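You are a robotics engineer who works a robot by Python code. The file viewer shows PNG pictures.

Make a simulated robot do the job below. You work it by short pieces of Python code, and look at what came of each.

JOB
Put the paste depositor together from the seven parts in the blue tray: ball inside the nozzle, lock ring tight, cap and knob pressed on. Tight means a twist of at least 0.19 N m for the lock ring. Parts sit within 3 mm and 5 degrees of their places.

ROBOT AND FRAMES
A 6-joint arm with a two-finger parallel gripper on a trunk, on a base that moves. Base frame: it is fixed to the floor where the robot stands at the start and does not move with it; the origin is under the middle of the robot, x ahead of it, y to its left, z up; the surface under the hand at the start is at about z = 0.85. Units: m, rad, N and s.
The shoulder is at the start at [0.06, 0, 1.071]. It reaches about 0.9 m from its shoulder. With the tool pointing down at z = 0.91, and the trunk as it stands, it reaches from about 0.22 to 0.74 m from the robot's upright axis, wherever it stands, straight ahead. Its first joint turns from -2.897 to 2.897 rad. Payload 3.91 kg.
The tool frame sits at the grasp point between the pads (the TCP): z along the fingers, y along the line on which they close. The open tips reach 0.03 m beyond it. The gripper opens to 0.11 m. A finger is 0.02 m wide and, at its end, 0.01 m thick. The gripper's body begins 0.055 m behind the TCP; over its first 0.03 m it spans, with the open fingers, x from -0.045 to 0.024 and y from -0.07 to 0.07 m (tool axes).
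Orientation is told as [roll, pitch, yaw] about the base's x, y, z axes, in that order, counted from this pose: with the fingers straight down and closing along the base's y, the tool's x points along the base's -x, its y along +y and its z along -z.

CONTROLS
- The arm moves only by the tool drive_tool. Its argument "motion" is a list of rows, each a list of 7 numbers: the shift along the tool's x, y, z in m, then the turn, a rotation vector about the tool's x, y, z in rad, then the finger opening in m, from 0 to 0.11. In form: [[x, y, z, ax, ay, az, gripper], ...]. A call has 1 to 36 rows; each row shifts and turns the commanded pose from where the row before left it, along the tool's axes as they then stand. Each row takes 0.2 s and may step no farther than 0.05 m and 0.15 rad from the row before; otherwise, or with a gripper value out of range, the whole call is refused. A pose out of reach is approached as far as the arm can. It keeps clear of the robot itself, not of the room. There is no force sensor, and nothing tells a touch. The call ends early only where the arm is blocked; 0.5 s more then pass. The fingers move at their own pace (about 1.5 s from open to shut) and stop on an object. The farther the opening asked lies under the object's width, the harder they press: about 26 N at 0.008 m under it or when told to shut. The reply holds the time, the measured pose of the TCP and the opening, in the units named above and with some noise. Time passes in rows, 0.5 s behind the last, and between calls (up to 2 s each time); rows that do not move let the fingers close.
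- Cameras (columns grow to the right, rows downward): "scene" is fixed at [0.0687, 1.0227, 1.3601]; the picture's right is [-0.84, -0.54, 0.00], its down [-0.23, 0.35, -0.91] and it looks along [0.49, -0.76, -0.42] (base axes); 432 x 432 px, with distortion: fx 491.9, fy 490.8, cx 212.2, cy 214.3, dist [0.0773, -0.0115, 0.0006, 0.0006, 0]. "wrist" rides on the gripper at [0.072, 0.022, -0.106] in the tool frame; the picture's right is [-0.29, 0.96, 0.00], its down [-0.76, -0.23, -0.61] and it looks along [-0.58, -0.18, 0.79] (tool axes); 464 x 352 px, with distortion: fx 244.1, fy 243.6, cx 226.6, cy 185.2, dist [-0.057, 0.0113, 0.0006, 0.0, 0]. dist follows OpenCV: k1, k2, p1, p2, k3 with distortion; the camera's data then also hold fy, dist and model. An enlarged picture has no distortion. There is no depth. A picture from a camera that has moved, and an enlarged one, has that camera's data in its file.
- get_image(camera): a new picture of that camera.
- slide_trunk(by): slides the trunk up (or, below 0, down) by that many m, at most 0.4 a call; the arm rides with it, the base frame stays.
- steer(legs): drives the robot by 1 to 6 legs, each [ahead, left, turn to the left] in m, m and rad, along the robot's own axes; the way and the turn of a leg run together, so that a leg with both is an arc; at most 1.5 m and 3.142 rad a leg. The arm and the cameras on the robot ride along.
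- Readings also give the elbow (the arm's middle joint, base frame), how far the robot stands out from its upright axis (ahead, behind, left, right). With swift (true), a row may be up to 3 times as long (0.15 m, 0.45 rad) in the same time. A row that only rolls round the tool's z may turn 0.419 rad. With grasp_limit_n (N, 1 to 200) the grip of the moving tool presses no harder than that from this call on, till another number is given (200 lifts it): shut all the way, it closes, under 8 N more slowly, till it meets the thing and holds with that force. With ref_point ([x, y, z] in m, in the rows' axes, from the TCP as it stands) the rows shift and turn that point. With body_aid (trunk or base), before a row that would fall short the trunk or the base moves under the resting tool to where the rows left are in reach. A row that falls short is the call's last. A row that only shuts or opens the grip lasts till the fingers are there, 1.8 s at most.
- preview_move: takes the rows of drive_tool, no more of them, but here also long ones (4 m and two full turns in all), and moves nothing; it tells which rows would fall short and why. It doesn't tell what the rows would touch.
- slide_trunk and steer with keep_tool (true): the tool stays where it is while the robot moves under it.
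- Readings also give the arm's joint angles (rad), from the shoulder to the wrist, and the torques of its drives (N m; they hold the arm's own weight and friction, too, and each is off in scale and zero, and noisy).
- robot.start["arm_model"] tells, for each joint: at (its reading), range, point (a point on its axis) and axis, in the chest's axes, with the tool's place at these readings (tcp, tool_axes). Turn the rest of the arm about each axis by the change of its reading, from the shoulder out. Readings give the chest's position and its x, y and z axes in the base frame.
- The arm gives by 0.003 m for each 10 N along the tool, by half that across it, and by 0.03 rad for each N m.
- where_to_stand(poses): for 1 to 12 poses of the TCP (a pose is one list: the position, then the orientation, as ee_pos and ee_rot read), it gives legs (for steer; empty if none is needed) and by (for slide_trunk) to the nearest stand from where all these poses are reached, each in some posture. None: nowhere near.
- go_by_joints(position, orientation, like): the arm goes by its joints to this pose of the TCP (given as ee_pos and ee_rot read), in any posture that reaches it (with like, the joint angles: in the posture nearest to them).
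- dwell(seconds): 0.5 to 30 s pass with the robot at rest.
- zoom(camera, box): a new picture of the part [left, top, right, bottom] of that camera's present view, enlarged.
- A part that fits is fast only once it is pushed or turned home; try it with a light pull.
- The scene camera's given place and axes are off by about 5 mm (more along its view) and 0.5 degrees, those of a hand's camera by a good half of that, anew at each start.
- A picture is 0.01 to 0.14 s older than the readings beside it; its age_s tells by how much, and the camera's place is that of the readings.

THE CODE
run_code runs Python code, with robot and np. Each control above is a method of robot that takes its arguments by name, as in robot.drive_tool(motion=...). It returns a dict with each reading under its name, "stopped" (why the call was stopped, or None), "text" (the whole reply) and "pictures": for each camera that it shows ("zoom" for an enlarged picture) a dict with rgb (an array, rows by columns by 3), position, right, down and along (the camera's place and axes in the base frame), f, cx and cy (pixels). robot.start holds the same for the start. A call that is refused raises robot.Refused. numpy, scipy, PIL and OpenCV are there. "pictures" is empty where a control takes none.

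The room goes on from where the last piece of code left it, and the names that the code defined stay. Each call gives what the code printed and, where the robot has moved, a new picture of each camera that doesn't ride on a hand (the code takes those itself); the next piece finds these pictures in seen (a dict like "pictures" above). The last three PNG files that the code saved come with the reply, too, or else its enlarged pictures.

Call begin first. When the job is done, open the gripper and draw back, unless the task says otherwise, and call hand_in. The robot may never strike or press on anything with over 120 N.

Request:
begin()

```text
The code runs in /workdir/runs/start0.
t: 0.0
ee_pos: [0.4642, -0.0466, 1.1666]
ee_rot: [0.0, -0.001, 0.0]
finger_gap: 0.11
joint angles: [0.115, 0.286, 0.0, 1.365, 0.0, 1.491, -0.115]
joint torques: [0.03, -10.39, -0.67, -8.06, -0.01, 0.05, 0.18]
elbow: [0.1349, -0.009, 1.4301]
trunk travel left (down, up): [-0.511, 0.079]
robot x, y, heading: [-0.0008, 0.001, 0.002]
stands out: [0.509, 0.296, 0.296, 0.296]
chest position: [-0.0001, 0.0003, 1.0709]
chest axes: [[1.0, 0.0, -0.0005], [0.0, 1.0, -0.0004], [0.0005, 0.0004, 1.0]]
at 0 s; pictures: scene
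```

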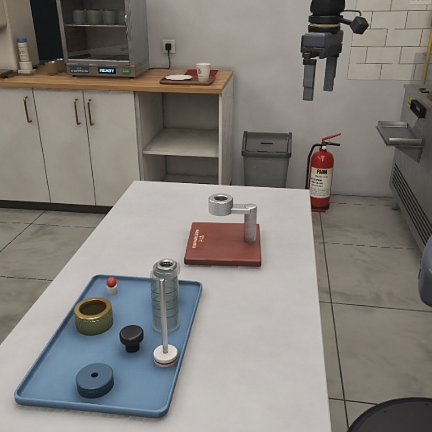

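```python
from PIL import Image
import json
print({k:v for k,v in robot.start.items() if k not in('pictures',)})
for k,p in robot.start['pictures'].items(): print(k,{a:b for a,b in p.items() if a!='rgb'})
def sv(p,name,s=1):
    im=Image.fromarray(p['rgb'])
    if s!=1: im=im.resize((int(im.width*s),int(im.height*s)),Image.LANCZOS)
    im.save(name)
r=robot.zoom(camera='scene',box=[20,245,200,425]); sv(r['pictures']['zoom'],'a.png',2)
print({a:b for a,b in r['pictures']['zoom'].items() if a!='rgb'}, r['pictures']['zoom']['rgb'].shape)
r=robot.zoom(camera='scene',box=[175,180,275,280]); sv(r['pictures']['zoom'],'b.png',2)
r=robot.get_image(camera='wrist'); sv(r['pictures']['wrist'],'c.png',2)
print({a:b for a,b in r['pictures']['wrist'].items() if a!='rgb'})
```

```text
{'stopped': None, 'text': 't: 0.0\nee_pos: [0.4642, -0.0466, 1.1666]\nee_rot: [0.0, -0.001, 0.0]\nfinger_gap: 0.11\njoint angles: [0.115, 0.286, 0.0, 1.365, 0.0, 1.491, -0.115]\njoint torques: [0.03, -10.39, -0.67, -8.06, -0.01, 0.05, 0.18]\nelbow: [0.1349, -0.009, 1.4301]\ntrunk travel left (down, up): [-0.511, 0.079]\nrobot x, y, heading: [-0.0008, 0.001, 0.002]\nstands out: [0.509, 0.296, 0.296, 0.296]\nchest position: [-0.0001, 0.0003, 1.0709]\nchest axes: [[1.0, 0.0, -0.0005], [0.0, 1.0, -0.0004], [0.0005, 0.0004, 1.0]]', 't': 0.0, 'ee_pos': [0.4642, -0.0466, 1.1666], 'ee_rot': [0.0, -0.001, 0.0], 'finger_gap': 0.11, 'joint angles': [0.115, 0.286, 0.0, 1.365, 0.0, 1.491, -0.115], 'joint torques': [0.03, -10.39, -0.67, -8.06, -0.01, 0.05, 0.18], 'elbow': [0.1349, -0.009, 1.4301], 'trunk travel left (down, up)': [-0.511, 0.079], 'robot x, y, heading': [-0.0008, 0.001, 0.002], 'stands out': [0.509, 0.296, 0.296, 0.296], 'chest position': [-0.0001, 0.0003, 1.0709], 'chest axes': [[1.0, 0.0, -0.0005], [0.0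, 1.0, -0.0004], [0.0005, 0.0004, 1.0]], 'arm_model': {'at': [0.11449, 0.28588, 0.0, 1.36432, 0.0, 1.49138, -0.11449], 'range': [[-2.86234, 2.86234], [-1.46608, 2.05949], [0.0, 0.0], [0.03491, 2.6529], [-2.86234, 2.86234], [-2.00713, 2.00713], [-3.00197, 3.00197]], 'point': [[0.0596, -0.0003, -0.1654], [0.0595, -0.0004, 0.0002], [0.09, -0.0039, 0.105], [0.1327, -0.009, 0.3579], [0.2368, -0.0209, 0.3195], [0.4631, -0.0469, 0.3015], [0.4631, -0.0469, 0.2315]], 'axis': [[0.0005, 0.0004, -1.0], [0.1142, 0.9935, 0.0004], [0.0, 0.0, 0.0], [0.1142, 0.9935, 0.0004], [0.9904, -0.1138, -0.079], [0.1142, 0.9935, 0.0004], [0.0004, 0.0004, -1.0]], 'slides': [False, False, False, False, False, False, False], 'tcp': [0.4632, -0.0468, 0.0965], 'tool_axes': [[-1.0, 0.0, -0.0004], [0.0, 1.0, 0.0004], [0.0004, 0.0004, -1.0]]}}
scene {'position': array([0.0687, 1.0227, 1.3601]), 'right': array([-0.8399, -0.5428,  0.    ]), 'down': array([-0.2294,  0.355 , -0.9063]), 'along': array([ 0.4919, -0.7612, -0.4227]), 'f': 491.9, 'cx': 212.2, 'cy': 214.3, 'fy': 490.8, 'dist': array([ 0.0773, -0.0115,  0.0006,  0.0006,  0.    ]), 'model': 'radial', 'age_s': 0.05}
wrist {'position': array([ 0.3918, -0.024 ,  1.2729]), 'right': array([0.2903, 0.957 , 0.0017]), 'down': array([ 0.7598, -0.2316,  0.6075]), 'along': array([ 0.5818, -0.1751, -0.7943]), 'f': 244.1, 'cx': 226.6, 'cy': 185.2, 'fy': 243.6, 'dist': array([-0.057 ,  0.0113,  0.0006,  0.    ,  0.    ]), 'model': 'radial', 'age_s': 0.028}
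{'position': array([0.0687, 1.0227, 1.3601]), 'right': array([-0.8399, -0.5428,  0.    ]), 'down': array([-0.2294,  0.355 , -0.9063]), 'along': array([ 0.4919, -0.7612, -0.4227]), 'f': 1193.2, 'cx': 461.1, 'cy': -73.5, 'age_s': 0.05} (432, 432, 3)
{'position': array([ 0.3918, -0.024 ,  1.2729]), 'right': array([0.2903, 0.957 , 0.0017]), 'down': array([ 0.7598, -0.2316,  0.6075]), 'along': array([ 0.5818, -0.1751, -0.7943]), 'f': 244.1, 'cx': 226.6, 'cy': 185.2, 'fy': 243.6, 'dist': array([-0.057 ,  0.0113,  0.0006,  0.    ,  0.    ]), 'model': 'radial', 'age_s': 0.028}
at 0 s; pictures: a.png, b.png, c.png
```

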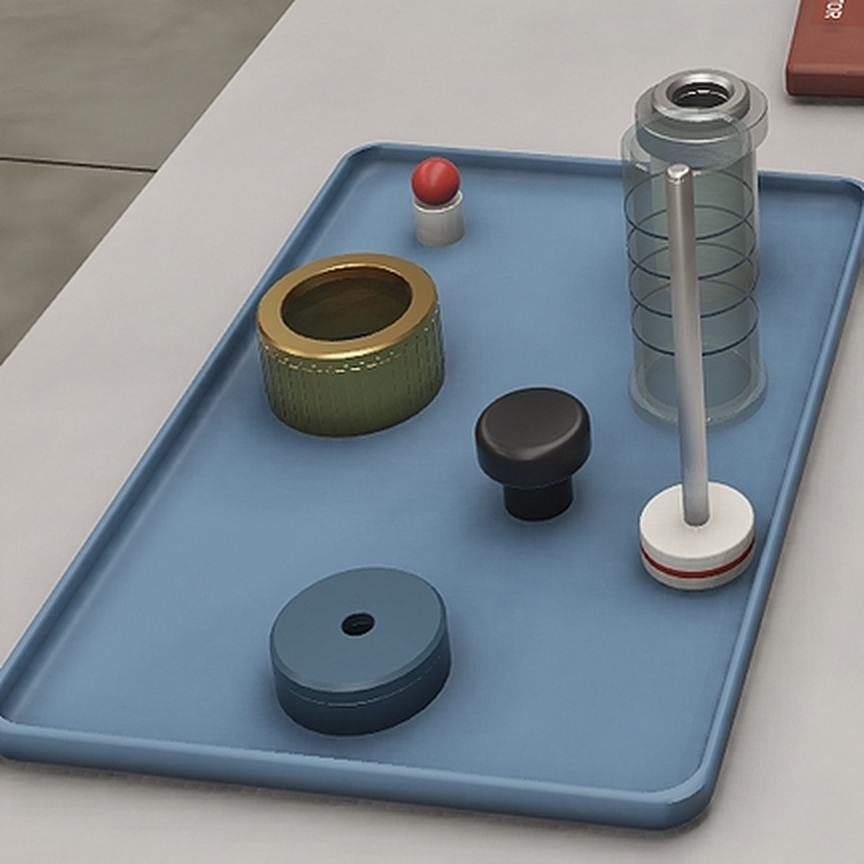

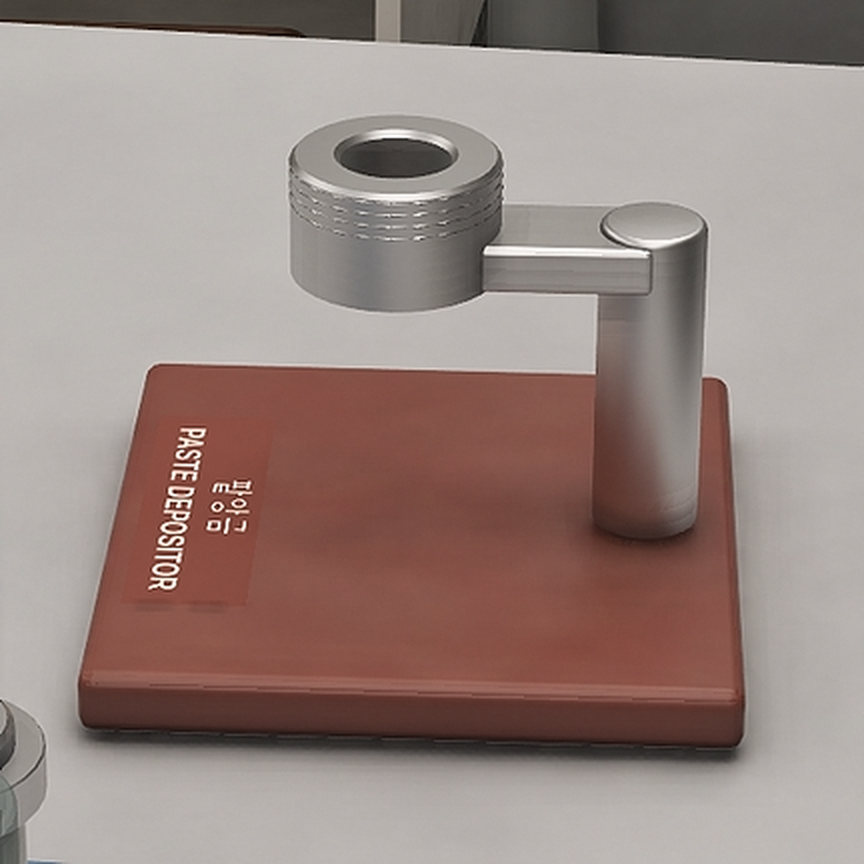

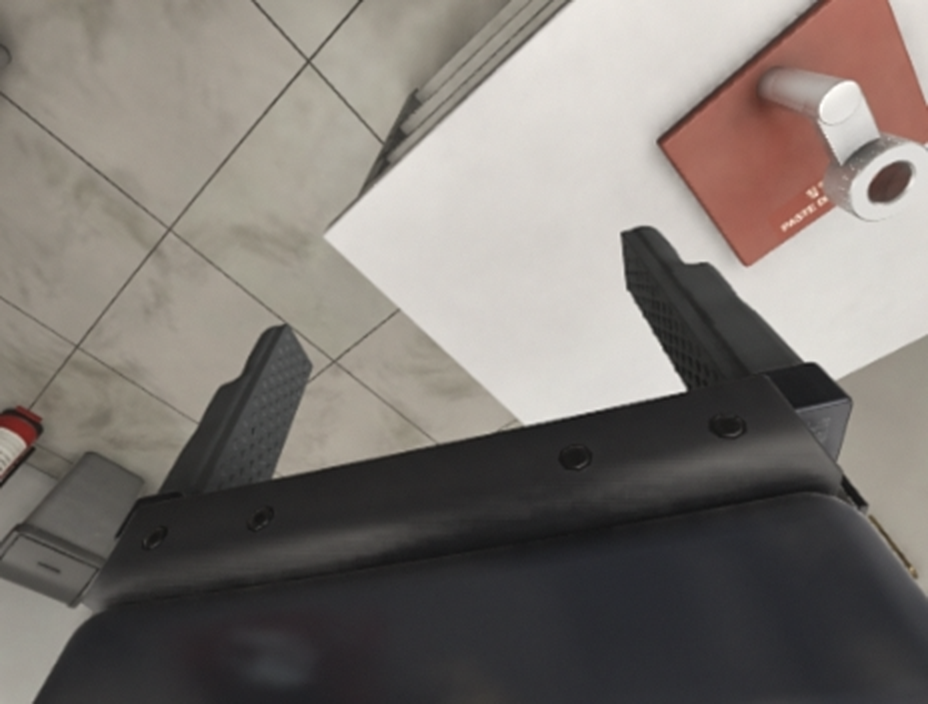

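```python
import cv2
from scipy.spatial.transform import Rotation as Rot
np.set_printoptions(precision=4,suppress=True,linewidth=160)
def ray(p,u,v):
    fx=p['f']; fy=p.get('fy',fx)
    if 'dist' in p and p['dist'] is not None:
        K=np.array([[fx,0,p['cx']],[0,fy,p['cy']],[0,0,1]])
        x,y=cv2.undistortPoints(np.array([[[u,v]]],float),K,np.array(p['dist'],float))[0,0]
    else: x,y=(u-p['cx'])/fx,(v-p['cy'])/fy
    d=x*np.array(p['right'])+y*np.array(p['down'])+np.array(p['along'])
    return np.array(p['position']),d/np.linalg.norm(d)
def onz(p,u,v,z):
    o,d=ray(p,u,v); return o+d*(z-o[2])/d[2]
def proj(p,X):
    X=np.atleast_2d(X)-p['position']
    c=np.c_[X@p['right'],X@p['down'],X@p['along']]
    x=c[:,0]/c[:,2];y=c[:,1]/c[:,2]
    if 'dist' in p and p['dist'] is not None:
        k1,k2,p1,p2,k3=p['dist']; r2=x*x+y*y; k=1+k1*r2+k2*r2**2+k3*r2**3
        x,y=x*k+2*p1*x*y+p2*(r2+2*x*x), y*k+p1*(r2+2*y*y)+2*p2*x*y
    return np.c_[x*p['f']+p['cx'],y*p.get('fy',p['f'])+p['cy']]
def tri(rays):
    A=np.zeros((3,3));b=np.zeros(3)
    for o,d in rays:
        M=np.eye(3)-np.outer(d,d);A+=M;b+=M@o
    X=np.linalg.solve(A,b)
    return X,[np.linalg.norm(np.cross(X-o,d)) for o,d in rays]
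S=robot.start['pictures']['scene']
for n,(u,v) in dict(tray1=(15,402),tray2=(165,416),tray3=(202,285),tray4=(95,277),ball=(111,292),ring=(94,325),knob=(132,347),barrel=(165,325),piston=(165,358),cap=(95,387),b1=(184,263),b2=(261,266),post=(250,241),t1=(135,181),t2=(309,189),t3=(331,431),t4=(0,345)).items():
    print(n,onz(S,u,v,0.855))
r=robot.zoom(camera='scene',box=[135,250,205,320]); sv(r['pictures']['zoom'],'a.png',2)
r=robot.zoom(camera='scene',box=[65,270,135,340]); sv(r['pictures']['zoom'],'b.png',2)
r=robot.zoom(camera='scene',box=[110,305,190,385]); sv(r['pictures']['zoom'],'c.png',2)
```

```text
tray1 [0.5566 0.7473 0.855 ]
tray2 [0.3746 0.661  0.855 ]
tray3 [0.5037 0.3843 0.855 ]
tray4 [0.6903 0.471  0.855 ]
ball [0.6295 0.4919 0.855 ]
ring [0.5863 0.5766 0.855 ]
knob [0.4983 0.5842 0.855 ]
barrel [0.4887 0.5147 0.855 ]
piston [0.4407 0.5763 0.855 ]
cap [0.4865 0.6731 0.855 ]
b1 [0.5785 0.3378 0.855 ]
b2 [0.4438 0.2644 0.855 ]
post [0.5128 0.1841 0.855 ]
t1 [0.962  0.0438 0.855 ]
t2 [ 0.5239 -0.167   0.855 ]
t3 [0.1886 0.5667 0.855 ]
t4 [0.6721 0.687  0.855 ]
at 0 s; pictures: a.png, b.png, c.png
```

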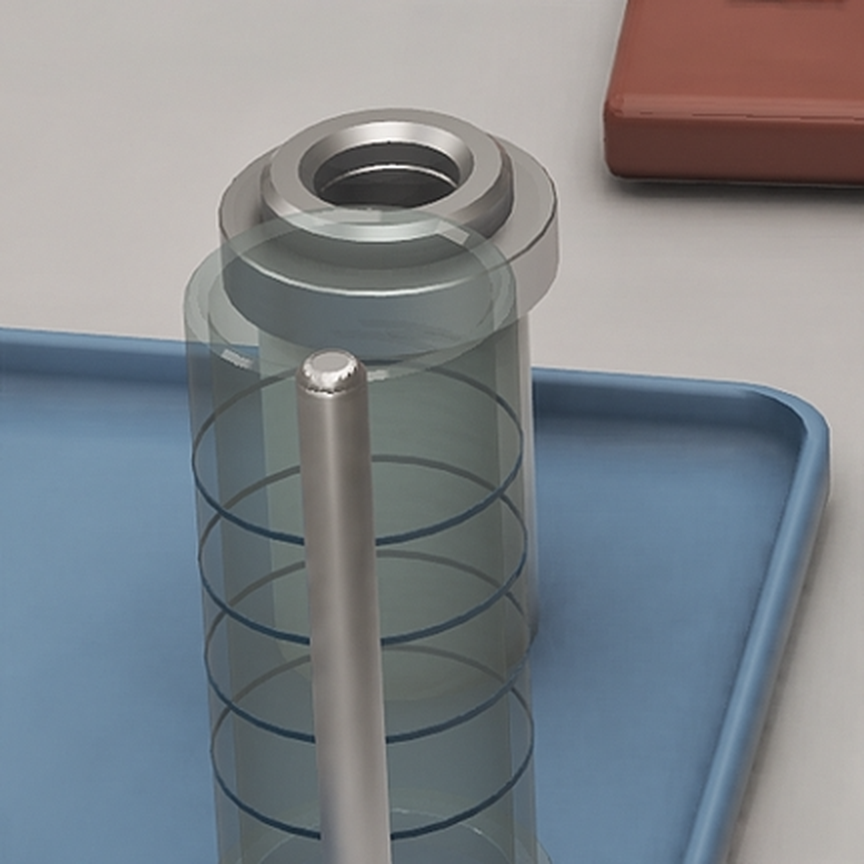

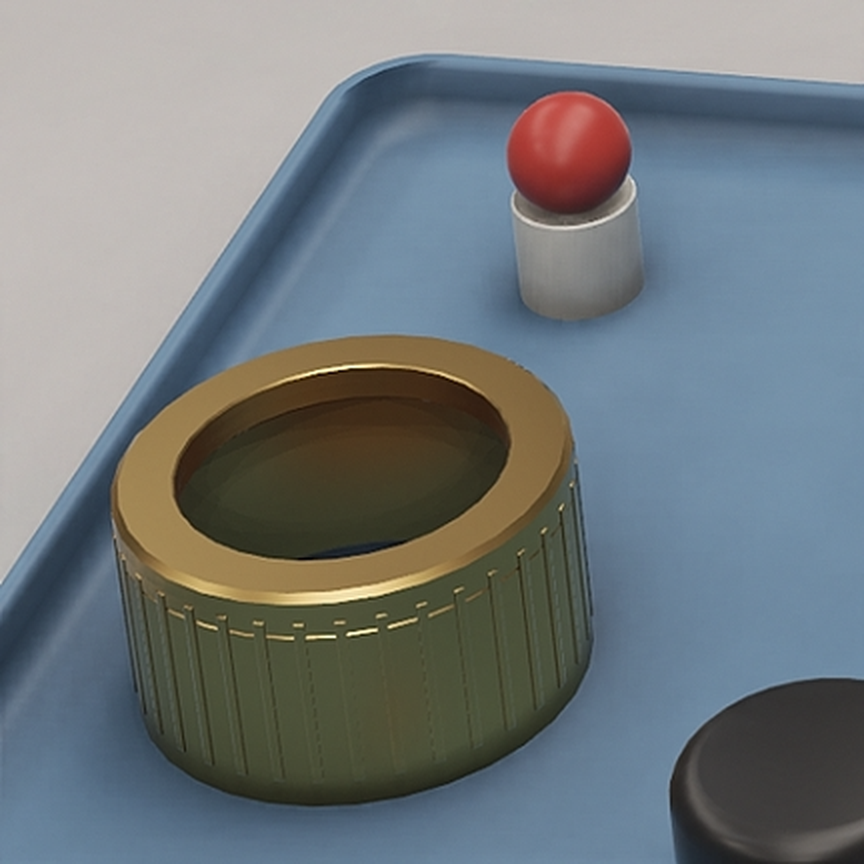

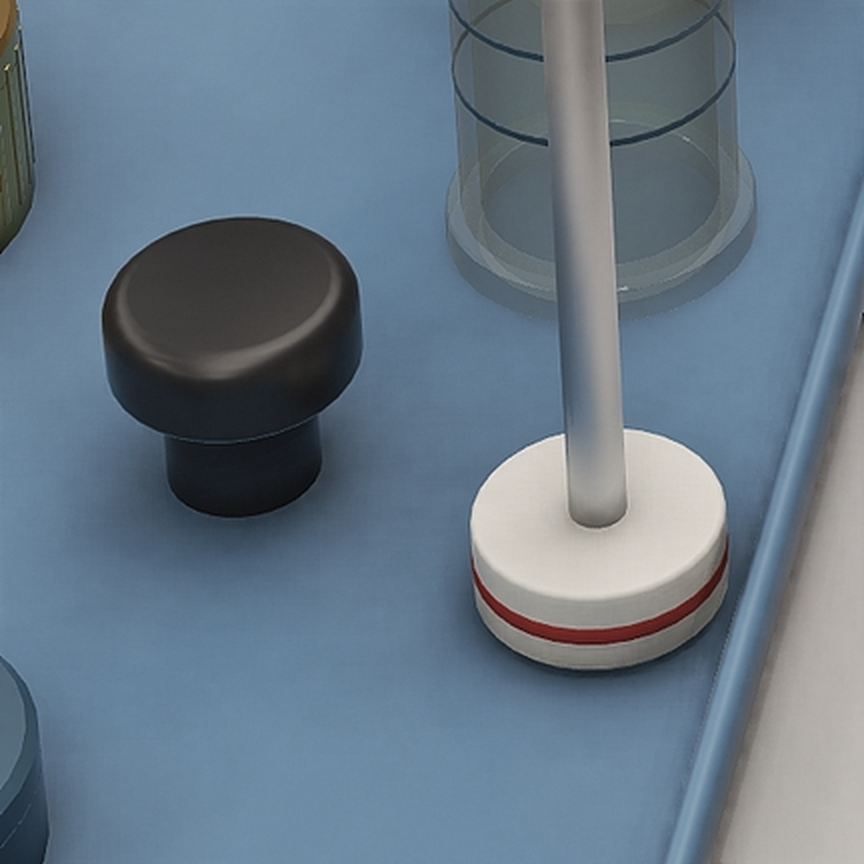

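```python
R0=np.diag([-1.,1,-1])
def Rof(rpy): return Rot.from_euler('xyz',rpy).as_matrix()@R0
def rpyof(R): return Rot.from_matrix(R@R0.T).as_euler('xyz')
st={'grip':0.11}
def upd(r):
    st['r']=r; st['p']=np.array(r['ee_pos']); st['R']=Rof(r['ee_rot'])
    if r.get('stopped'): print('STOPPED:',r['stopped'])
    return r
def show(r=None):
    r=r or st['r']; print('t',r['t'],'pos',r['ee_pos'],'rot',r['ee_rot'],'gap',r['finger_gap'],'q',r['joint angles'],'tau',r['joint torques'])
def rows_to(p0,Ra,p1,Rb,grip,step=0.04,astep=0.12):
    rv=Rot.from_matrix(Ra.T@Rb).as_rotvec(); d=np.array(p1)-p0
    n=max(1,int(np.ceil(max(np.linalg.norm(d)/step,np.linalg.norm(rv)/astep)-1e-9)))
    rows=[];R=Ra.copy()
    for i in range(n):
        rows.append([float(x) for x in list(R.T@d/n)+list(rv/n)+[grip]]); R=R@Rot.from_rotvec(rv/n).as_matrix()
    return rows
r=upd(robot.steer(legs=[[0,0,0.428]])); print(r['text']); print(r['pictures'].keys())
r=robot.get_image(camera='wrist'); sv(r['pictures']['wrist'],'a.png',2); print(r['text'])
r=robot.zoom(camera='scene',box=[232,232,432,432]); sv(r['pictures']['zoom'],'b.png',1.5)
```

```text
t: 1.5
ee_pos: [0.4425, 0.1478, 1.1661]
ee_rot: [-0.001, 0.002, 0.423]
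finger_gap: 0.11
joint angles: [0.113, 0.286, 0.0, 1.365, -0.002, 1.491, -0.113]
joint torques: [0.54, -10.41, -0.32, -8.01, 0.03, 0.02, 0.16]
elbow: [0.1236, 0.0475, 1.4294]
trunk travel left (down, up): [-0.511, 0.079]
robot x, y, heading: [-0.0016, -0.001, 0.421]
stands out: [0.509, 0.296, 0.296, 0.296]
chest position: [-0.0004, 0.0006, 1.0709]
chest axes: [[0.9121, 0.41, -0.0004], [-0.41, 0.9121, -0.0005], [0.0002, 0.0007, 1.0]]
dict_keys([])
taken
at 1 s; pictures: scene, a.png, b.png
```

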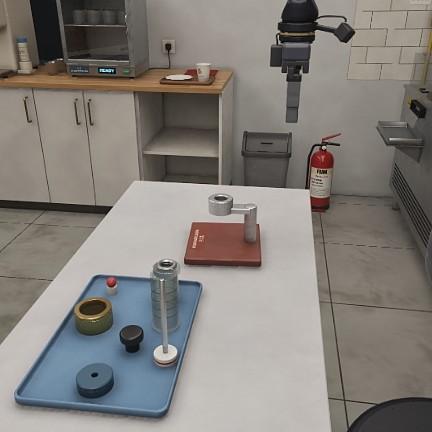

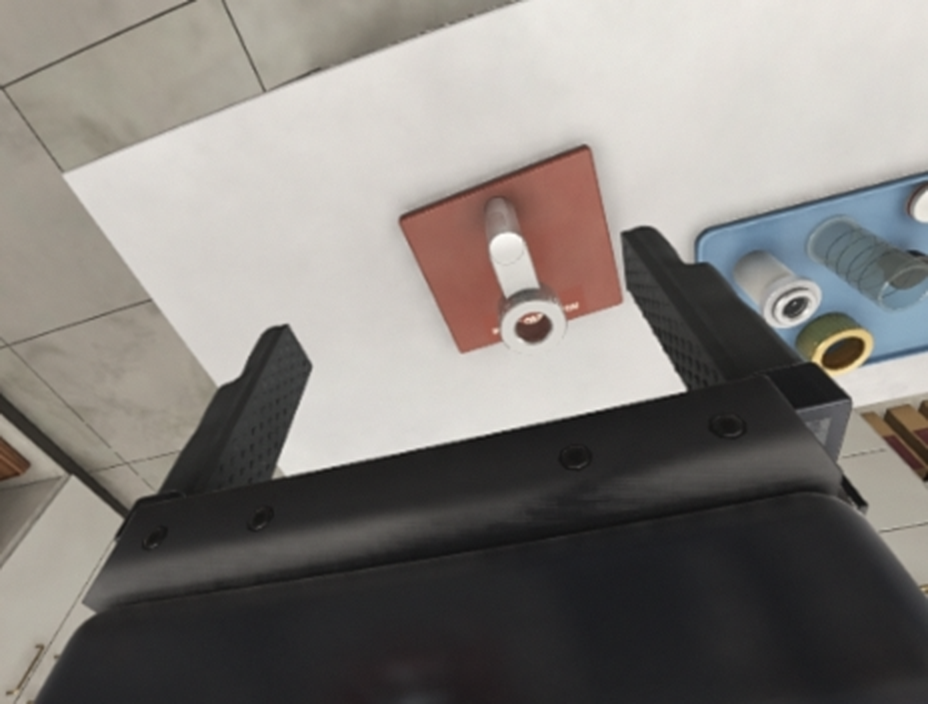

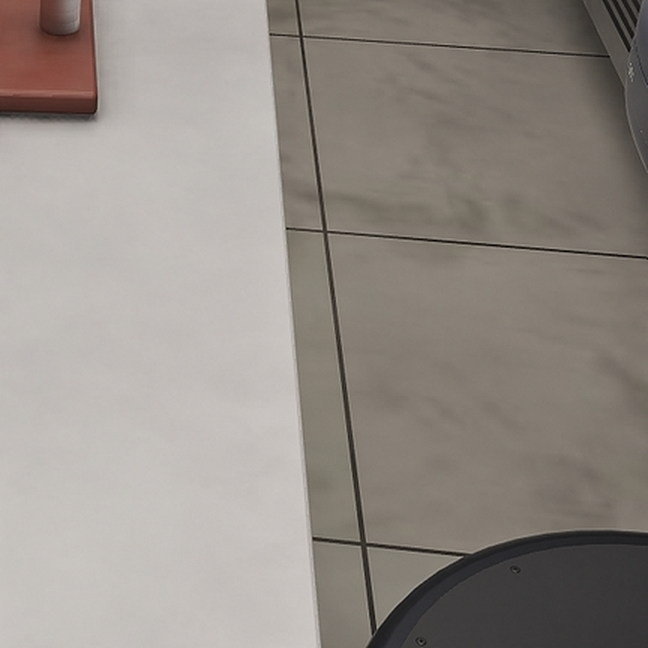

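```python
W=r0=robot.get_image(camera='wrist')['pictures']['wrist']
n_=np.array([np.cos(.425),np.sin(.425),0]);t_=np.array([-np.sin(.425),np.cos(.425),0])
for u,v in [(63,173),(265,92),(520,2)]:
    X=onz(W,u/2,v/2,0.85);print(X,X@n_,X@t_)
r=upd(robot.steer(legs=[[0,0.17,0],[0.065,0,0]])); print(r['text'])
r=robot.get_image(camera='wrist'); sv(r['pictures']['wrist'],'a.png',2)
```

```text
[ 0.5193 -0.1815  0.85  ] 0.39823379199951003 -0.3794495632329924
[ 0.4381 -0.0001  0.85  ] 0.3990489134639885 -0.18070860968582164
[0.3578 0.1833 0.85  ] 0.4015176437000273 0.019516079790625616
t: 3.9
ee_pos: [0.4312, 0.3316, 1.1665]
ee_rot: [0.001, 0.002, 0.423]
finger_gap: 0.11
joint angles: [0.115, 0.286, 0.0, 1.365, 0.0, 1.491, -0.115]
joint torques: [-0.25, -10.22, -0.5, -8.31, 0.01, 0.08, 0.23]
elbow: [0.1158, 0.2318, 1.4271]
trunk travel left (down, up): [-0.511, 0.079]
robot x, y, heading: [-0.0103, 0.1838, 0.419]
stands out: [0.509, 0.296, 0.296, 0.296]
chest position: [-0.009, 0.1839, 1.0712]
chest axes: [[0.9119, 0.4103, -0.0007], [-0.4103, 0.9119, -0.0004], [0.0005, 0.0006, 1.0]]
at 4 s; pictures: scene, a.png
```

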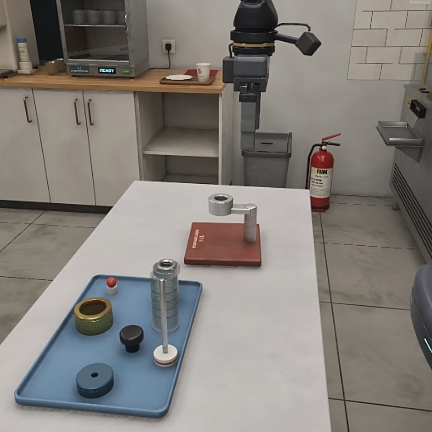

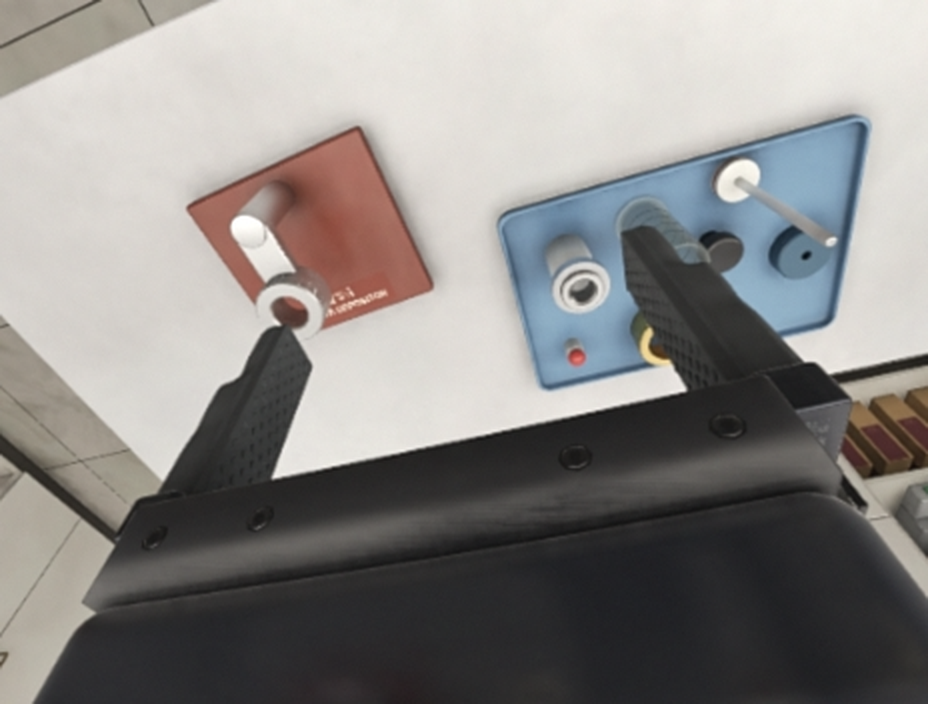

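```python
def meas(n=4):
    P=[];Q=[];T=[];G=[]
    for i in range(n):
        r=upd(robot.dwell(seconds=0.5)); P.append(r['ee_pos']);Q.append(Rof(r['ee_rot']));T.append(r['joint torques']);G.append(r['finger_gap'])
    st['P']=np.array(P);st['T']=np.array(T);st['gap']=np.mean(G)
    st['pm']=np.mean(P,0); st['Rm']=Rot.from_matrix(np.array(Q)).mean().as_matrix()
    return st['pm'],st['Rm']
import time
t0=time.time();p,R=meas(10);print(time.time()-t0,p,rpyof(R),st['P'].std(0),st['T'].std(0))
cmd={'p':p.copy(),'R':R.copy(),'g':0.11}
YAW=0.425
def Rd(yaw=0,pitch=0,roll=0):  # yaw relative to table normal, pitch about the turned y axis
    return Rof([roll,pitch,YAW+yaw])
def W_(n,t,z): return n*n_+t*t_+np.array([0,0,z])
def NT(X): X=np.array(X); return np.array([X@n_,X@t_,X[2]])
def send(rows,**kw):
    for i in range(0,len(rows),36):
        ch=rows[i:i+36]
        r=upd(robot.drive_tool(motion=ch,**kw))
        for w in ch:
            cmd['p']=cmd['p']+cmd['R']@np.array(w[:3]); cmd['R']=cmd['R']@Rot.from_rotvec(w[3:6]).as_matrix(); cmd['g']=w[6]
        if r.get('stopped'):
            print(r['text']); raise RuntimeError('stopped')
    return r
def go(p=None,R=None,g=None,step=0.04,astep=0.12,**kw):
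    p=cmd['p'] if p is None else np.array(p); R=cmd['R'] if R is None else R; g=cmd['g'] if g is None else g
    return send(rows_to(cmd['p'],cmd['R'],p,R,g,step,astep),**kw)
def err():
    print('cmd',NT(cmd['p']),'meas-cmd mm',(NT(st['p'])-NT(cmd['p']))*1000,'rot',Rot.from_matrix(st['R']@cmd['R'].T).as_rotvec(),'gap',st['r']['finger_gap'])
r=go(W_(0.64,0.19,1.10),Rd()); err(); print(r['pictures'].keys())
r=robot.get_image(camera='wrist'); print(r.keys()); W=r['pictures']['wrist']; sv(W,'a.png',2)
def zoomat(cam,X,size,full=None):
    if full is None: full=S if cam=='scene' else robot.get_image(camera='wrist')['pictures']['wrist']
    u,v=proj(full,X)[0]; H,Wd=full['rgb'].shape[:2]
    w=size;h=size*H/Wd
    l=min(max(u-w/2,0),Wd-w);t=min(max(v-h/2,0),H-h)
    return robot.zoom(camera=cam,box=[float(l),float(t),float(l+w),float(t+h)])['pictures']['zoom']
Z=zoomat('wrist',W_(0.65,0.19,0.92),110,W); sv(Z,'b.png',2); print(Z['rgb'].shape,Z['f'],Z['position'],W['position'])
```

```text
3.5860822200775146 [0.4309 0.3315 1.1666] [0.001 0.002 0.423] [0. 0. 0.] [0.1958 0.1698 0.2147 0.2303 0.0224 0.0301 0.0245]
cmd [0.64 0.19 1.1 ] meas-cmd mm [ 1.7364  2.1968 -1.9   ] rot [ 0.0001  0.0022 -0.002 ] gap 0.11
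dict_keys([])
dict_keys(['stopped', 'text', 'taken', 'pictures'])
(354, 464, 3) 1001.8 [0.4327 0.4297 1.204 ] [0.4327 0.4297 1.204 ]
at 11 s; pictures: scene, a.png, b.png
```

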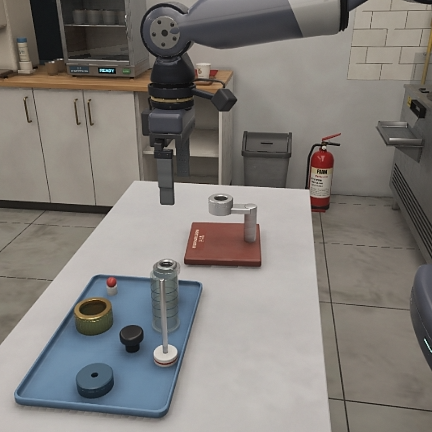

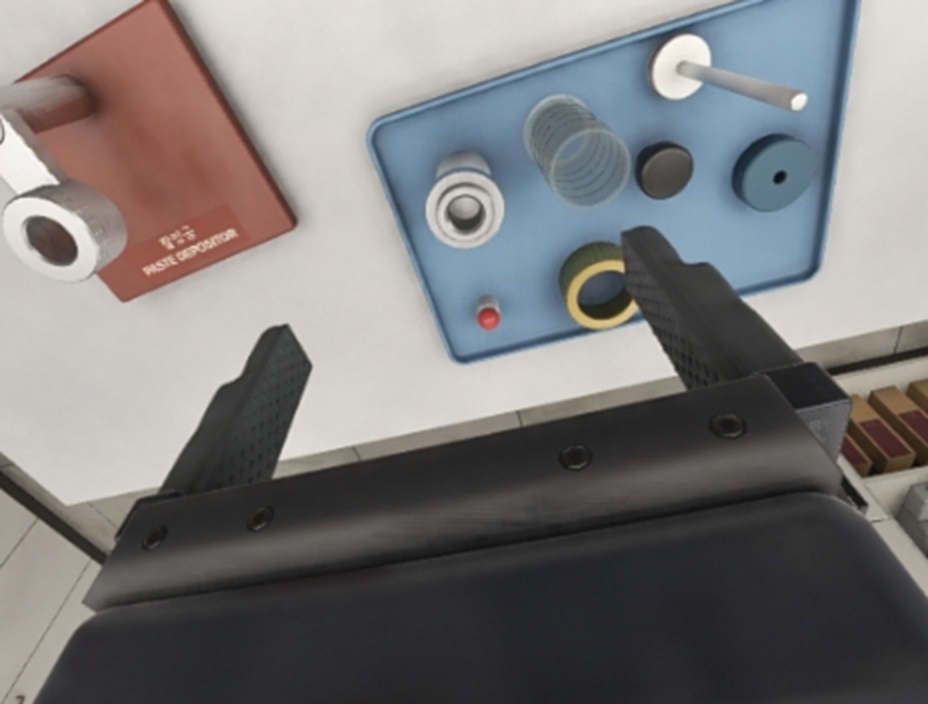

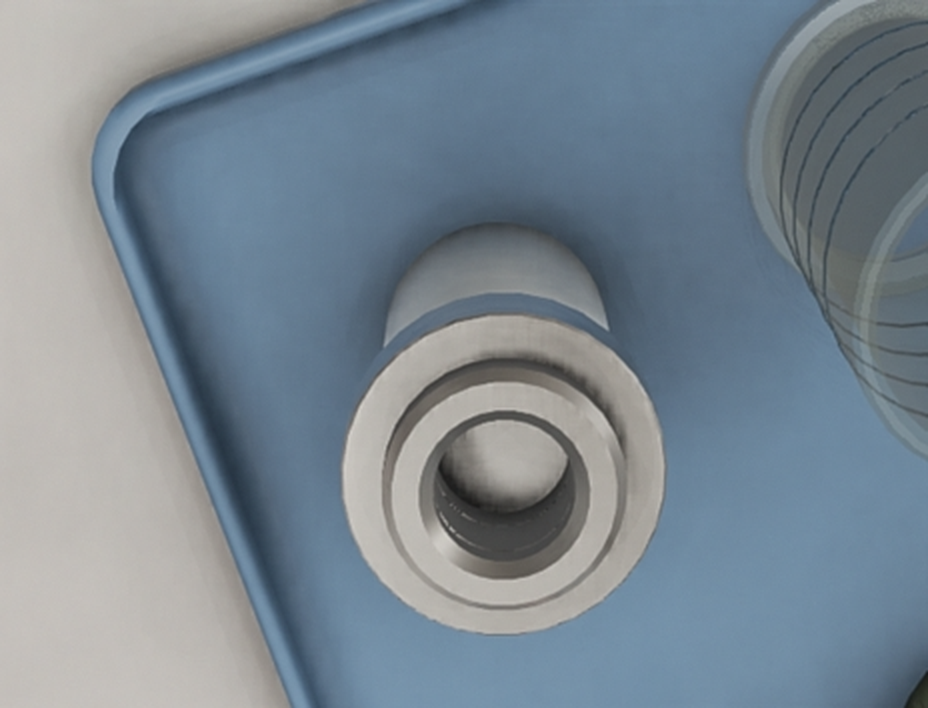

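```python
meas(2); err(); print(st['P'])
def ballpix(Z):
    im=Z['rgb'].astype(float); s=im[...,0]-np.maximum(im[...,1],im[...,2])
    red=(im[...,0]-im[...,1])/(im[...,0]+im[...,1]+10)
    m=(red>0.17).astype(np.uint8)
    n,lab,stats,cen=cv2.connectedComponentsWithStats(m)
    H,Wd=m.shape
    c=[i for i in range(1,n) if stats[i,4]>150]
    if not c: return None
    i=min(c,key=lambda i:np.hypot(cen[i,0]-Wd/2,cen[i,1]-H/2))
    cn=max(cv2.findContours((lab==i).astype(np.uint8),cv2.RETR_EXTERNAL,cv2.CHAIN_APPROX_NONE)[0],key=len)[:,0,:].astype(float)
    D=np.array([ray(Z,u,v)[1] for u,v in cn])
    w=np.ones(len(D),bool)
    for _ in range(4):
        a=np.linalg.lstsq(D[w],np.ones(w.sum()),rcond=None)[0]; ca=1/np.linalg.norm(a); a=a*ca
        res=np.arccos(np.clip(D@a,-1,1))-np.arccos(ca); w=np.abs(res)<max(2*res[w].std(),0.3/Z['f'])
    return a,np.arccos(ca),res.std()*Z['f']
Zs=zoomat('scene',np.array([0.622,0.505,0.88]),72); a=ballpix(Zs); print(a)
Zw=zoomat('wrist',np.array([0.622,0.505,0.88]),78); b=ballpix(Zw); print(b)
B,e=tri([(Zs['position'],a[0]),(Zw['position'],b[0])]); print(B,NT(B),e,np.linalg.norm(B-Zs['position'])*a[1],np.linalg.norm(B-Zw['position'])*b[1])
sv(Zw,'a.png')
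ballS=(Zs,a)
```

```text
cmd [0.64 0.19 1.1 ] meas-cmd mm [ 1.7364  2.1968 -2.    ] rot [-0.0017  0.0014 -0.002 ] gap 0.11
[[0.5054 0.4397 1.098 ]
 [0.5054 0.4397 1.098 ]]
(array([ 0.6135, -0.5842, -0.5314]), np.float64(0.009391753754750324), np.float64(0.32120765936846657))
(array([ 0.5047,  0.1369, -0.8524]), np.float64(0.022000876296441683), np.float64(0.4278584312560137))
[0.6324 0.4841 0.8698] [0.7757 0.1803 0.8698] [np.float64(0.0017250850530623695), np.float64(0.0017250850530624408)] 0.008649660470295011 0.008643053969563145
at 12 s; pictures: scene, a.png
```

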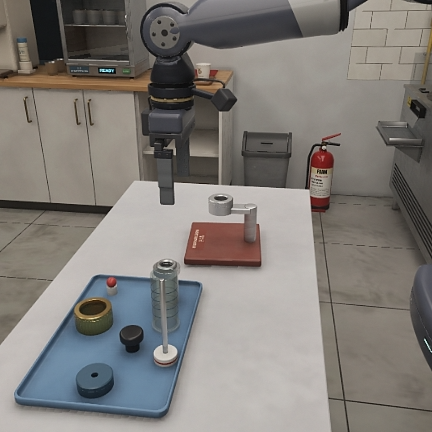

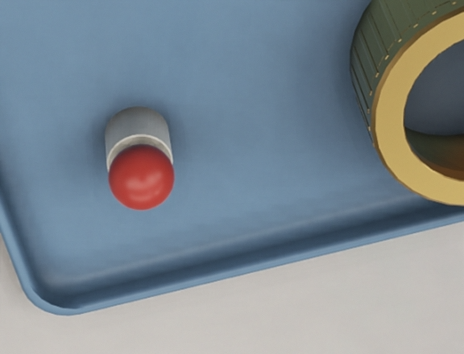

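```python
views=[]
def wfull():
    return robot.get_image(camera='wrist')['pictures']['wrist']
def tag(Z):
    Z['tp']=st['p'].copy();Z['tR']=st['R'].copy();Z['cp']=cmd['p'].copy();Z['cR']=cmd['R'].copy();return Z
ballv=[]
poses=[(0.70,0.18,1.06,0,0),(0.70,0.12,1.06,0.7,0),(0.72,0.10,1.05,1.4,0),(0.72,0.14,1.05,-0.0,0.0),(0.70,0.22,1.06,-0.7,0),(0.72,0.22,1.06,-1.4,0),(0.66,0.18,1.07,0,-0.4),(0.72,0.18,1.05,0,0.25),(0.60,0.10,1.06,0,-0.2)]
ims=[]
for n,t,z,yw,pt in poses:
    pv=robot.preview_move(motion=rows_to(cmd['p'],cmd['R'],W_(n,t,z),Rd(yw,pt),0.11,1,3))
    print(pv['text'][:200])
    try: go(W_(n,t,z),Rd(yw,pt))
    except RuntimeError: break
    meas(1); err()
    F=tag(wfull()); Z=tag(zoomat('wrist',B,78,F)); a=ballpix(Z); print(a)
    ims.append(Z['rgb'][:348]); views.append(F)
    if a is not None: ballv.append((Z,a))
while len(ims)%3: ims.append(ims[0]*0)
Image.fromarray(np.vstack([np.hstack(ims[i:i+3]) for i in range(0,len(ims),3)])).save('a.png')
```

```text
every row is in reach
cmd [0.7  0.18 1.06] meas-cmd mm [ 1.4031 -0.7574 -2.5   ] rot [-0.0017  0.0014 -0.002 ] gap 0.11
(array([ 0.4223,  0.1243, -0.8979]), np.float64(0.026483446393676117), np.float64(0.3716653162018397))
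every row is in reach
cmd [0.7  0.12 1.06] meas-cmd mm [ 1.8592 -2.3224  0.9   ] rot [-0.0005  0.0013  0.002 ] gap 0.11
(array([ 0.2548,  0.4241, -0.869 ]), np.float64(0.02534329147359278), np.float64(0.3542793414210993))
every row is in reach
cmd [0.72 0.1  1.05] meas-cmd mm [-0.3319 -1.9077  0.7   ] rot [ 0.0056 -0.0016 -0.    ] gap 0.11
(array([ 0.0375,  0.5273, -0.8489]), np.float64(0.02575954312363926), np.float64(0.30499014129178986))
every row is in reach
cmd [0.72 0.14 1.05] meas-cmd mm [ 0.6206 -1.7258 -0.1   ] rot [-0.0062  0.0016 -0.004 ] gap 0.11
(array([ 0.3372,  0.2216, -0.915 ]), np.float64(0.0278574204984731), np.float64(0.38884553860628895))
every row is in reach
cmd [0.7  0.22 1.06] meas-cmd mm [ 0.5855 -1.0916  0.    ] rot [-0.0041  0.0001 -0.001 ] gap 0.11
(array([ 0.4315, -0.1502, -0.8895]), np.float64(0.026133805779066033), np.float64(0.32541758216911226))
every row is in reach
cmd [0.72 0.22 1.06] meas-cmd mm [ 0.9876 -2.0929  0.1   ] rot [0.0003 0.0014 0.001 ] gap 0.11
(array([ 0.253 , -0.2829, -0.9252]), np.float64(0.027161215331355484), np.float64(0.25576319070639314))
every row is in reach
cmd [0.66 0.18 1.07] meas-cmd mm [ 0.7131 -2.8679  0.9   ] rot [-0.0029 -0.0002 -0.0002] gap 0.11
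(array([ 0.6068,  0.211 , -0.7663]), np.float64(0.024822669298700226), np.float64(0.5706901029324449))
every row is in reach
cmd [0.72 0.18 1.05] meas-cmd mm [-0.4617 -2.1597 -1.    ] rot [-0.0039 -0.0007 -0.001 ] gap 0.11
(array([ 0.2996,  0.0661, -0.9518]), np.float64(0.027600253376833785), np.float64(0.341531185842589))
every row is in reach
cmd [0.6  0.1  1.06] meas-cmd mm [ 1.3475 -3.3499  0.4   ] rot [-0.0022  0.0001 -0.0004] gap 0.11
(array([ 0.5522,  0.4249, -0.7173]), np.float64(0.022153279528386298), np.float64(0.5210115027928601))
at 33 s; pictures: scene, a.png
```

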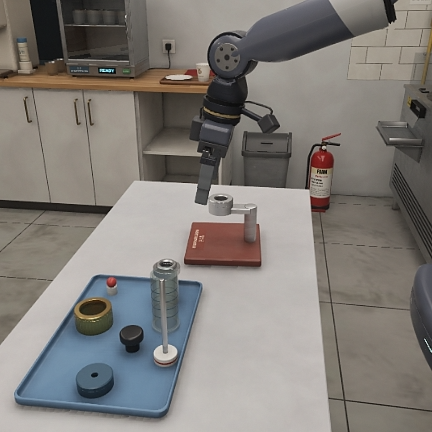

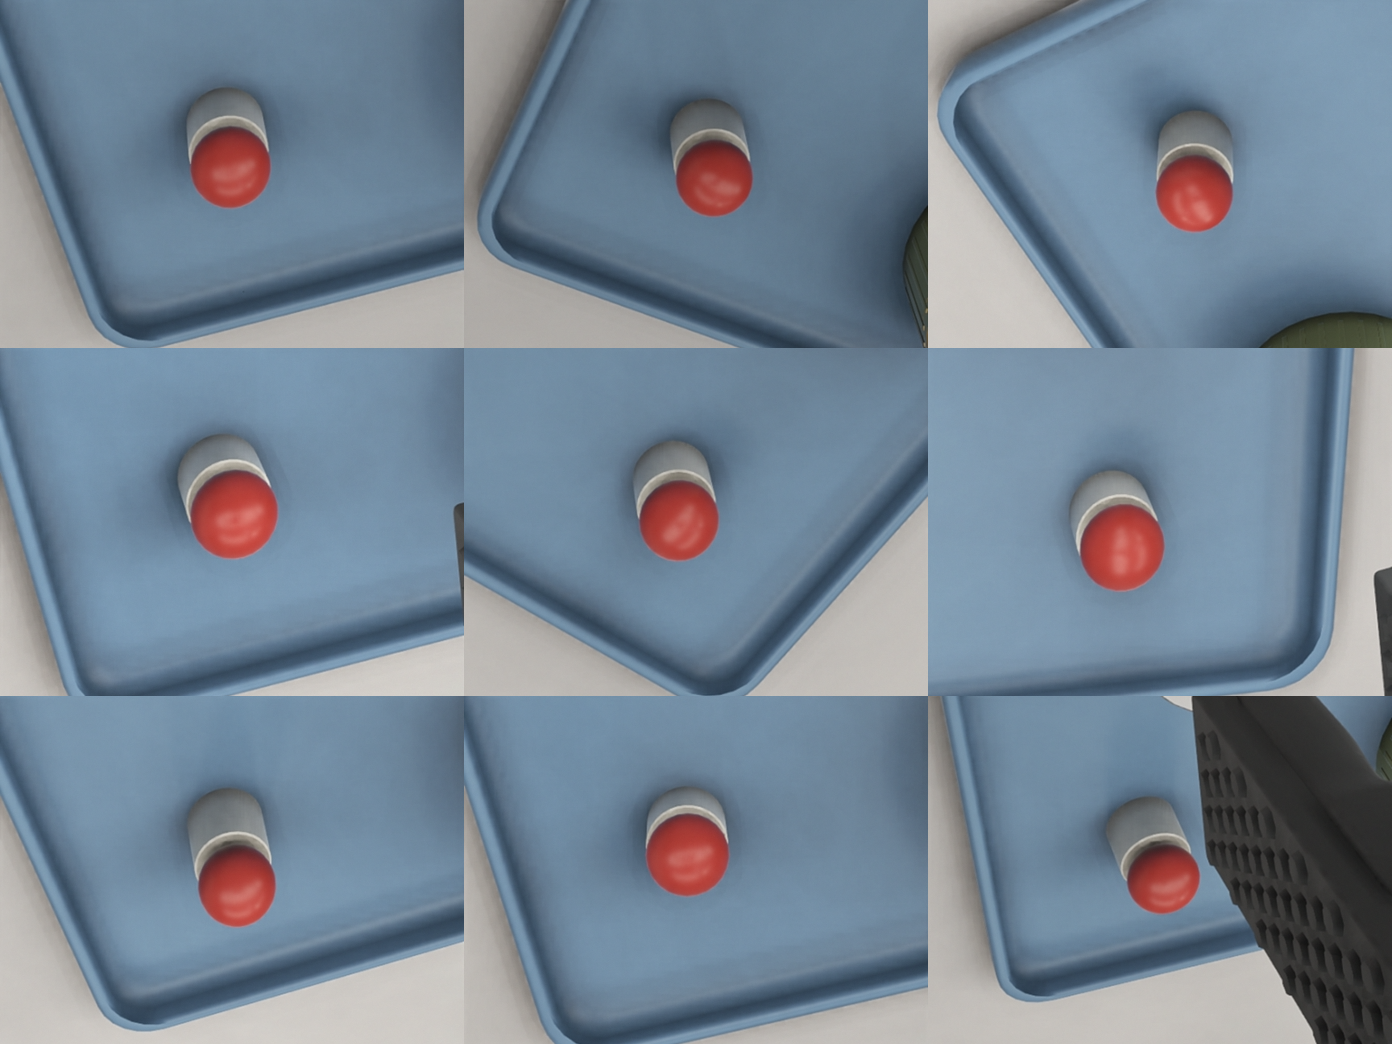

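```python
from scipy.optimize import least_squares
def camR(Z):
    M=np.c_[Z['right'],Z['down'],Z['along']]; U,_,Vt=np.linalg.svd(M); return U@Vt
for Z,a in ballv:
    print(Z['tR'].T@(Z['position']-Z['tp']), Rot.from_matrix(Z['tR'].T@camR(Z)).as_rotvec())
X,e=tri([(Z['position'],a[0]) for Z,a in ballv]); print(NT(X),np.array(e)*1000)
def res(x):
    out=[]
    for Z,a in ballv:
        Rc=camR(Z); o=Z['position']+Rc@x[:3]; d=Rc@Rot.from_rotvec(x[3:6]).apply(Rc.T@a[0])
        v=x[6:9]-o; L=np.linalg.norm(v)
        out+=list((v/L-d)*L/0.0004)+[(a[1]*L-x[9])/0.00006]
    return np.r_[out,x[:3]/0.003,x[3:6]/0.005]
s=least_squares(res,np.r_[np.zeros(6),X,0.0085],x_scale=1e-3); print(s.x,NT(s.x[6:9])); print(s.fun[:-6].reshape(-1,4)); print(np.sqrt(np.diag(np.linalg.inv(s.jac.T@s.jac))))
```

```text
[ 0.0715  0.0213 -0.1065] [-0.4494 -0.6072  1.7906]
[ 0.07    0.0208 -0.1053] [-0.4481 -0.6049  1.7904]
[ 0.071   0.0214 -0.1049] [-0.4496 -0.6067  1.7882]
[ 0.0728  0.0229 -0.1063] [-0.4511 -0.6068  1.7892]
[ 0.0718  0.0243 -0.1059] [-0.449  -0.6077  1.7881]
[ 0.0722  0.0231 -0.1066] [-0.4503 -0.6074  1.7891]
[ 0.0718  0.0238 -0.1051] [-0.4506 -0.608   1.7911]
[ 0.0712  0.0212 -0.1056] [-0.4509 -0.6063  1.7886]
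[ 0.0695  0.0225 -0.1061] [-0.4471 -0.6051  1.7894]
[0.768  0.1812 0.8808] [0.4454 0.923  0.6778 0.4749 2.075  1.2321 1.6342 0.7714 1.7458]
[ 0.0001  0.0014 -0.0069  0.0003  0.001  -0.0034  0.6249  0.4828  0.8804  0.0086] [0.7683 0.1822 0.8804]
[[ 0.7991  0.4174  0.4338  0.0859]
 [-1.522   0.3066 -0.2936 -0.599 ]
 [ 1.6901 -0.0631  0.0363 -0.3803]
 [ 0.6541 -0.3732  0.1505  0.6981]
 [ 0.7681 -3.8848  1.0368  0.4091]
 [ 0.2338  1.2668 -0.3211  0.5296]
 [-0.7228 -0.2239 -0.6327 -0.159 ]
 [-1.4427  2.1115 -0.3006  0.1193]
 [-0.4754  0.5753 -0.0238 -0.7038]]
[0.0012 0.0012 0.0012 0.0042 0.0036 0.003  0.0002 0.0003 0.0012 0.    ]
at 33 s; pictures: none, as the robot has not moved
```

```python
mp=np.mean([Z['tR'].T@(Z['position']-Z['tp']) for Z,a in ballv],0); mR=Rot.from_matrix([Z['tR'].T@camR(Z) for Z,a in ballv]).mean().as_matrix()
print(mp,mR)
for Z,a in ballv:
    Rt=camR(Z)@mR.T; pt=Z['position']-Rt@np.array([0.072,0.022,-0.106])
    print((NT(pt)-NT(Z['cp']))*1000,(NT(Z['tp'])-NT(Z['cp']))*1000,Rot.from_matrix(Rt@Z['cR'].T).as_rotvec()*1000,Rot.from_matrix(Z['tR']@Z['cR'].T).as_rotvec()*1000)
for mode in ['cam','meas','cmd','camRcmdp']:
    def res(x):
        out=[]
        for Z,a in ballv:
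            R_=camR(Z)
            if mode=='cam': Rc=R_;o=Z['position']
            elif mode=='meas': Rc=Z['tR']@mR;o=Z['tp']+Z['tR']@mp
            elif mode=='cmd': Rc=Z['cR']@mR;o=Z['cp']+Z['cR']@mp
            else: Rc=R_;o=Z['cp']+R_@mR.T@mp
            o=o+Rc@x[:3]; d=Rc@Rot.from_rotvec(x[3:6]).apply(R_.T@a[0])
            v=x[6:9]-o; L=np.linalg.norm(v)
            out+=list((v/L-d)*L/0.0004)+[(a[1]*L-x[9])/0.00006]
        return np.r_[out,x[:3]/0.003,x[3:6]/0.005]
    s=least_squares(res,np.r_[np.zeros(6),X,0.0085],x_scale=1e-3); print(mode,s.cost,s.x,NT(s.x[6:9]))
```

```text
[ 0.0713  0.0224 -0.1058] [[-0.2899 -0.76   -0.5817]
 [ 0.9571 -0.2299 -0.1765]
 [ 0.0004 -0.6079  0.794 ]]
[ 1.861  -1.6027 -2.0083] [ 1.4031 -0.7574 -2.5   ] [-1.6818  1.2391 -3.3125] [-1.7343  1.4115 -1.999 ]
[ 3.9873 -2.0317  0.0499] [ 1.8592 -2.3224  0.9   ] [-1.9615  2.7879  1.4404] [-0.4724  1.333   1.9995]
[ 0.4279 -1.0079 -0.3572] [-0.3319 -1.9077  0.7   ] [ 5.7753 -2.0374  1.0745] [ 5.5937 -1.6462 -0.0075]
[-0.0219 -0.7508  0.2911] [ 0.6206 -1.7258 -0.1   ] [-5.1585  0.8212 -3.6687] [-6.2013  1.595  -3.99  ]
[ 2.2418  0.4487 -0.0997] [ 0.5855 -1.0916  0.    ] [-5.4483  0.3668 -0.1912] [-4.1212  0.1258 -1.002 ]
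[ 2.0808 -1.7922  0.7191] [ 0.9876 -2.0929  0.1   ] [-0.5774  1.0134  1.1775] [0.2658 1.389  1.0005]
[ 1.2962 -1.1197  0.2849] [ 0.7131 -2.8679  0.9   ] [-1.4806 -1.074  -1.7234] [-2.9301 -0.23   -0.1669]
[ 0.3013 -2.7747 -1.565 ] [-0.4617 -2.1597 -1.    ] [-2.8716 -0.9478 -0.1634] [-3.9434 -0.6828 -1.0084]
[ 3.6058 -2.8344  0.7466] [ 1.3475 -3.3499  0.4   ] [-3.5293  2.2557 -0.1947] [-2.1983  0.1028 -0.3964]
cam 20.84602939901635 [ 0.0001  0.0014 -0.0069  0.0003  0.001  -0.0034  0.6249  0.4828  0.8804  0.0086] [0.7683 0.1822 0.8804]
meas 20.11041817064242 [-0.0007  0.0009 -0.0089  0.0008  0.0007  0.0029  0.6242  0.4824  0.8797  0.0086] [0.7676 0.1821 0.8797]
cmd 30.948392433820718 [ 0.0011 -0.0019 -0.0068 -0.0039 -0.0062  0.0005  0.6232  0.4838  0.8773  0.0086] [0.7672 0.1838 0.8773]
camRcmdp 33.76396934555942 [ 0.001  -0.0026 -0.007  -0.0052 -0.0057  0.006   0.6229  0.4837  0.8774  0.0086] [0.767  0.1838 0.8774]
at 33 s; pictures: none, as the robot has not moved
```

```python
obj={'holder':W_(0.60,-0.04,0.94),'nozzle':W_(0.655,0.187,0.92),'ball':W_(0.768,0.182,0.88),'barrel':W_(0.655,0.265,0.92),'ring':W_(0.765,0.28,0.875),'knob':W_(0.69,0.325,0.88),'piston':W_(0.635,0.34,0.87),'rod':W_(0.635,0.34,0.98),'cap':W_(0.715,0.41,0.87)}
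V=[]  # list of dict(pose, zooms)
def snap(names,size=0.09):
    meas(1); F=tag(wfull()); zs={}
    for k in names:
        X=obj[k]; u,v=proj(F,X)[0]; d=(X-F['position'])@F['along']
        if d>0 and 15<u<450 and 15<v<300:
            zs[k]=tag(zoomat('wrist',X,min(350,max(78,size*1.32*244/d)),F))
    V.append({'F':F,'z':zs}); return zs
def montage(ims,name,cols=3,s=1):
    ims=[cv2.resize(i,None,fx=s,fy=s,interpolation=cv2.INTER_CUBIC) if s!=1 else i for i in ims]
    h=max(i.shape[0] for i in ims);w=max(i.shape[1] for i in ims)
    ims=[np.pad(i,((0,h-i.shape[0]),(0,w-i.shape[1]),(0,0))) for i in ims]
    while len(ims)%cols: ims.append(ims[0]*0)
    Image.fromarray(np.vstack([np.hstack(ims[i:i+cols]) for i in range(0,len(ims),cols)])).save(name)
ims=[]
for n,t,z,yw,pt in [(0.60,-0.04,1.04,0,0),(0.60,-0.04,1.04,1.2,0),(0.60,-0.04,1.04,-1.2,0),(0.60,-0.04,1.04,-2.4,0),(0.55,-0.04,1.02,-0.0,-0.5),(0.63,-0.04,1.06,0,0.1)]:
    if yw==0 and len(ims)==4: go(R=Rd(-1.2))
    go(W_(n,t,z),Rd(yw,pt)); zs=snap(['holder','nozzle','ball']); ims.append(zs['holder']['rgb'])
montage(ims,'a.png')
```

```text
at 54 s; pictures: scene, a.png
```

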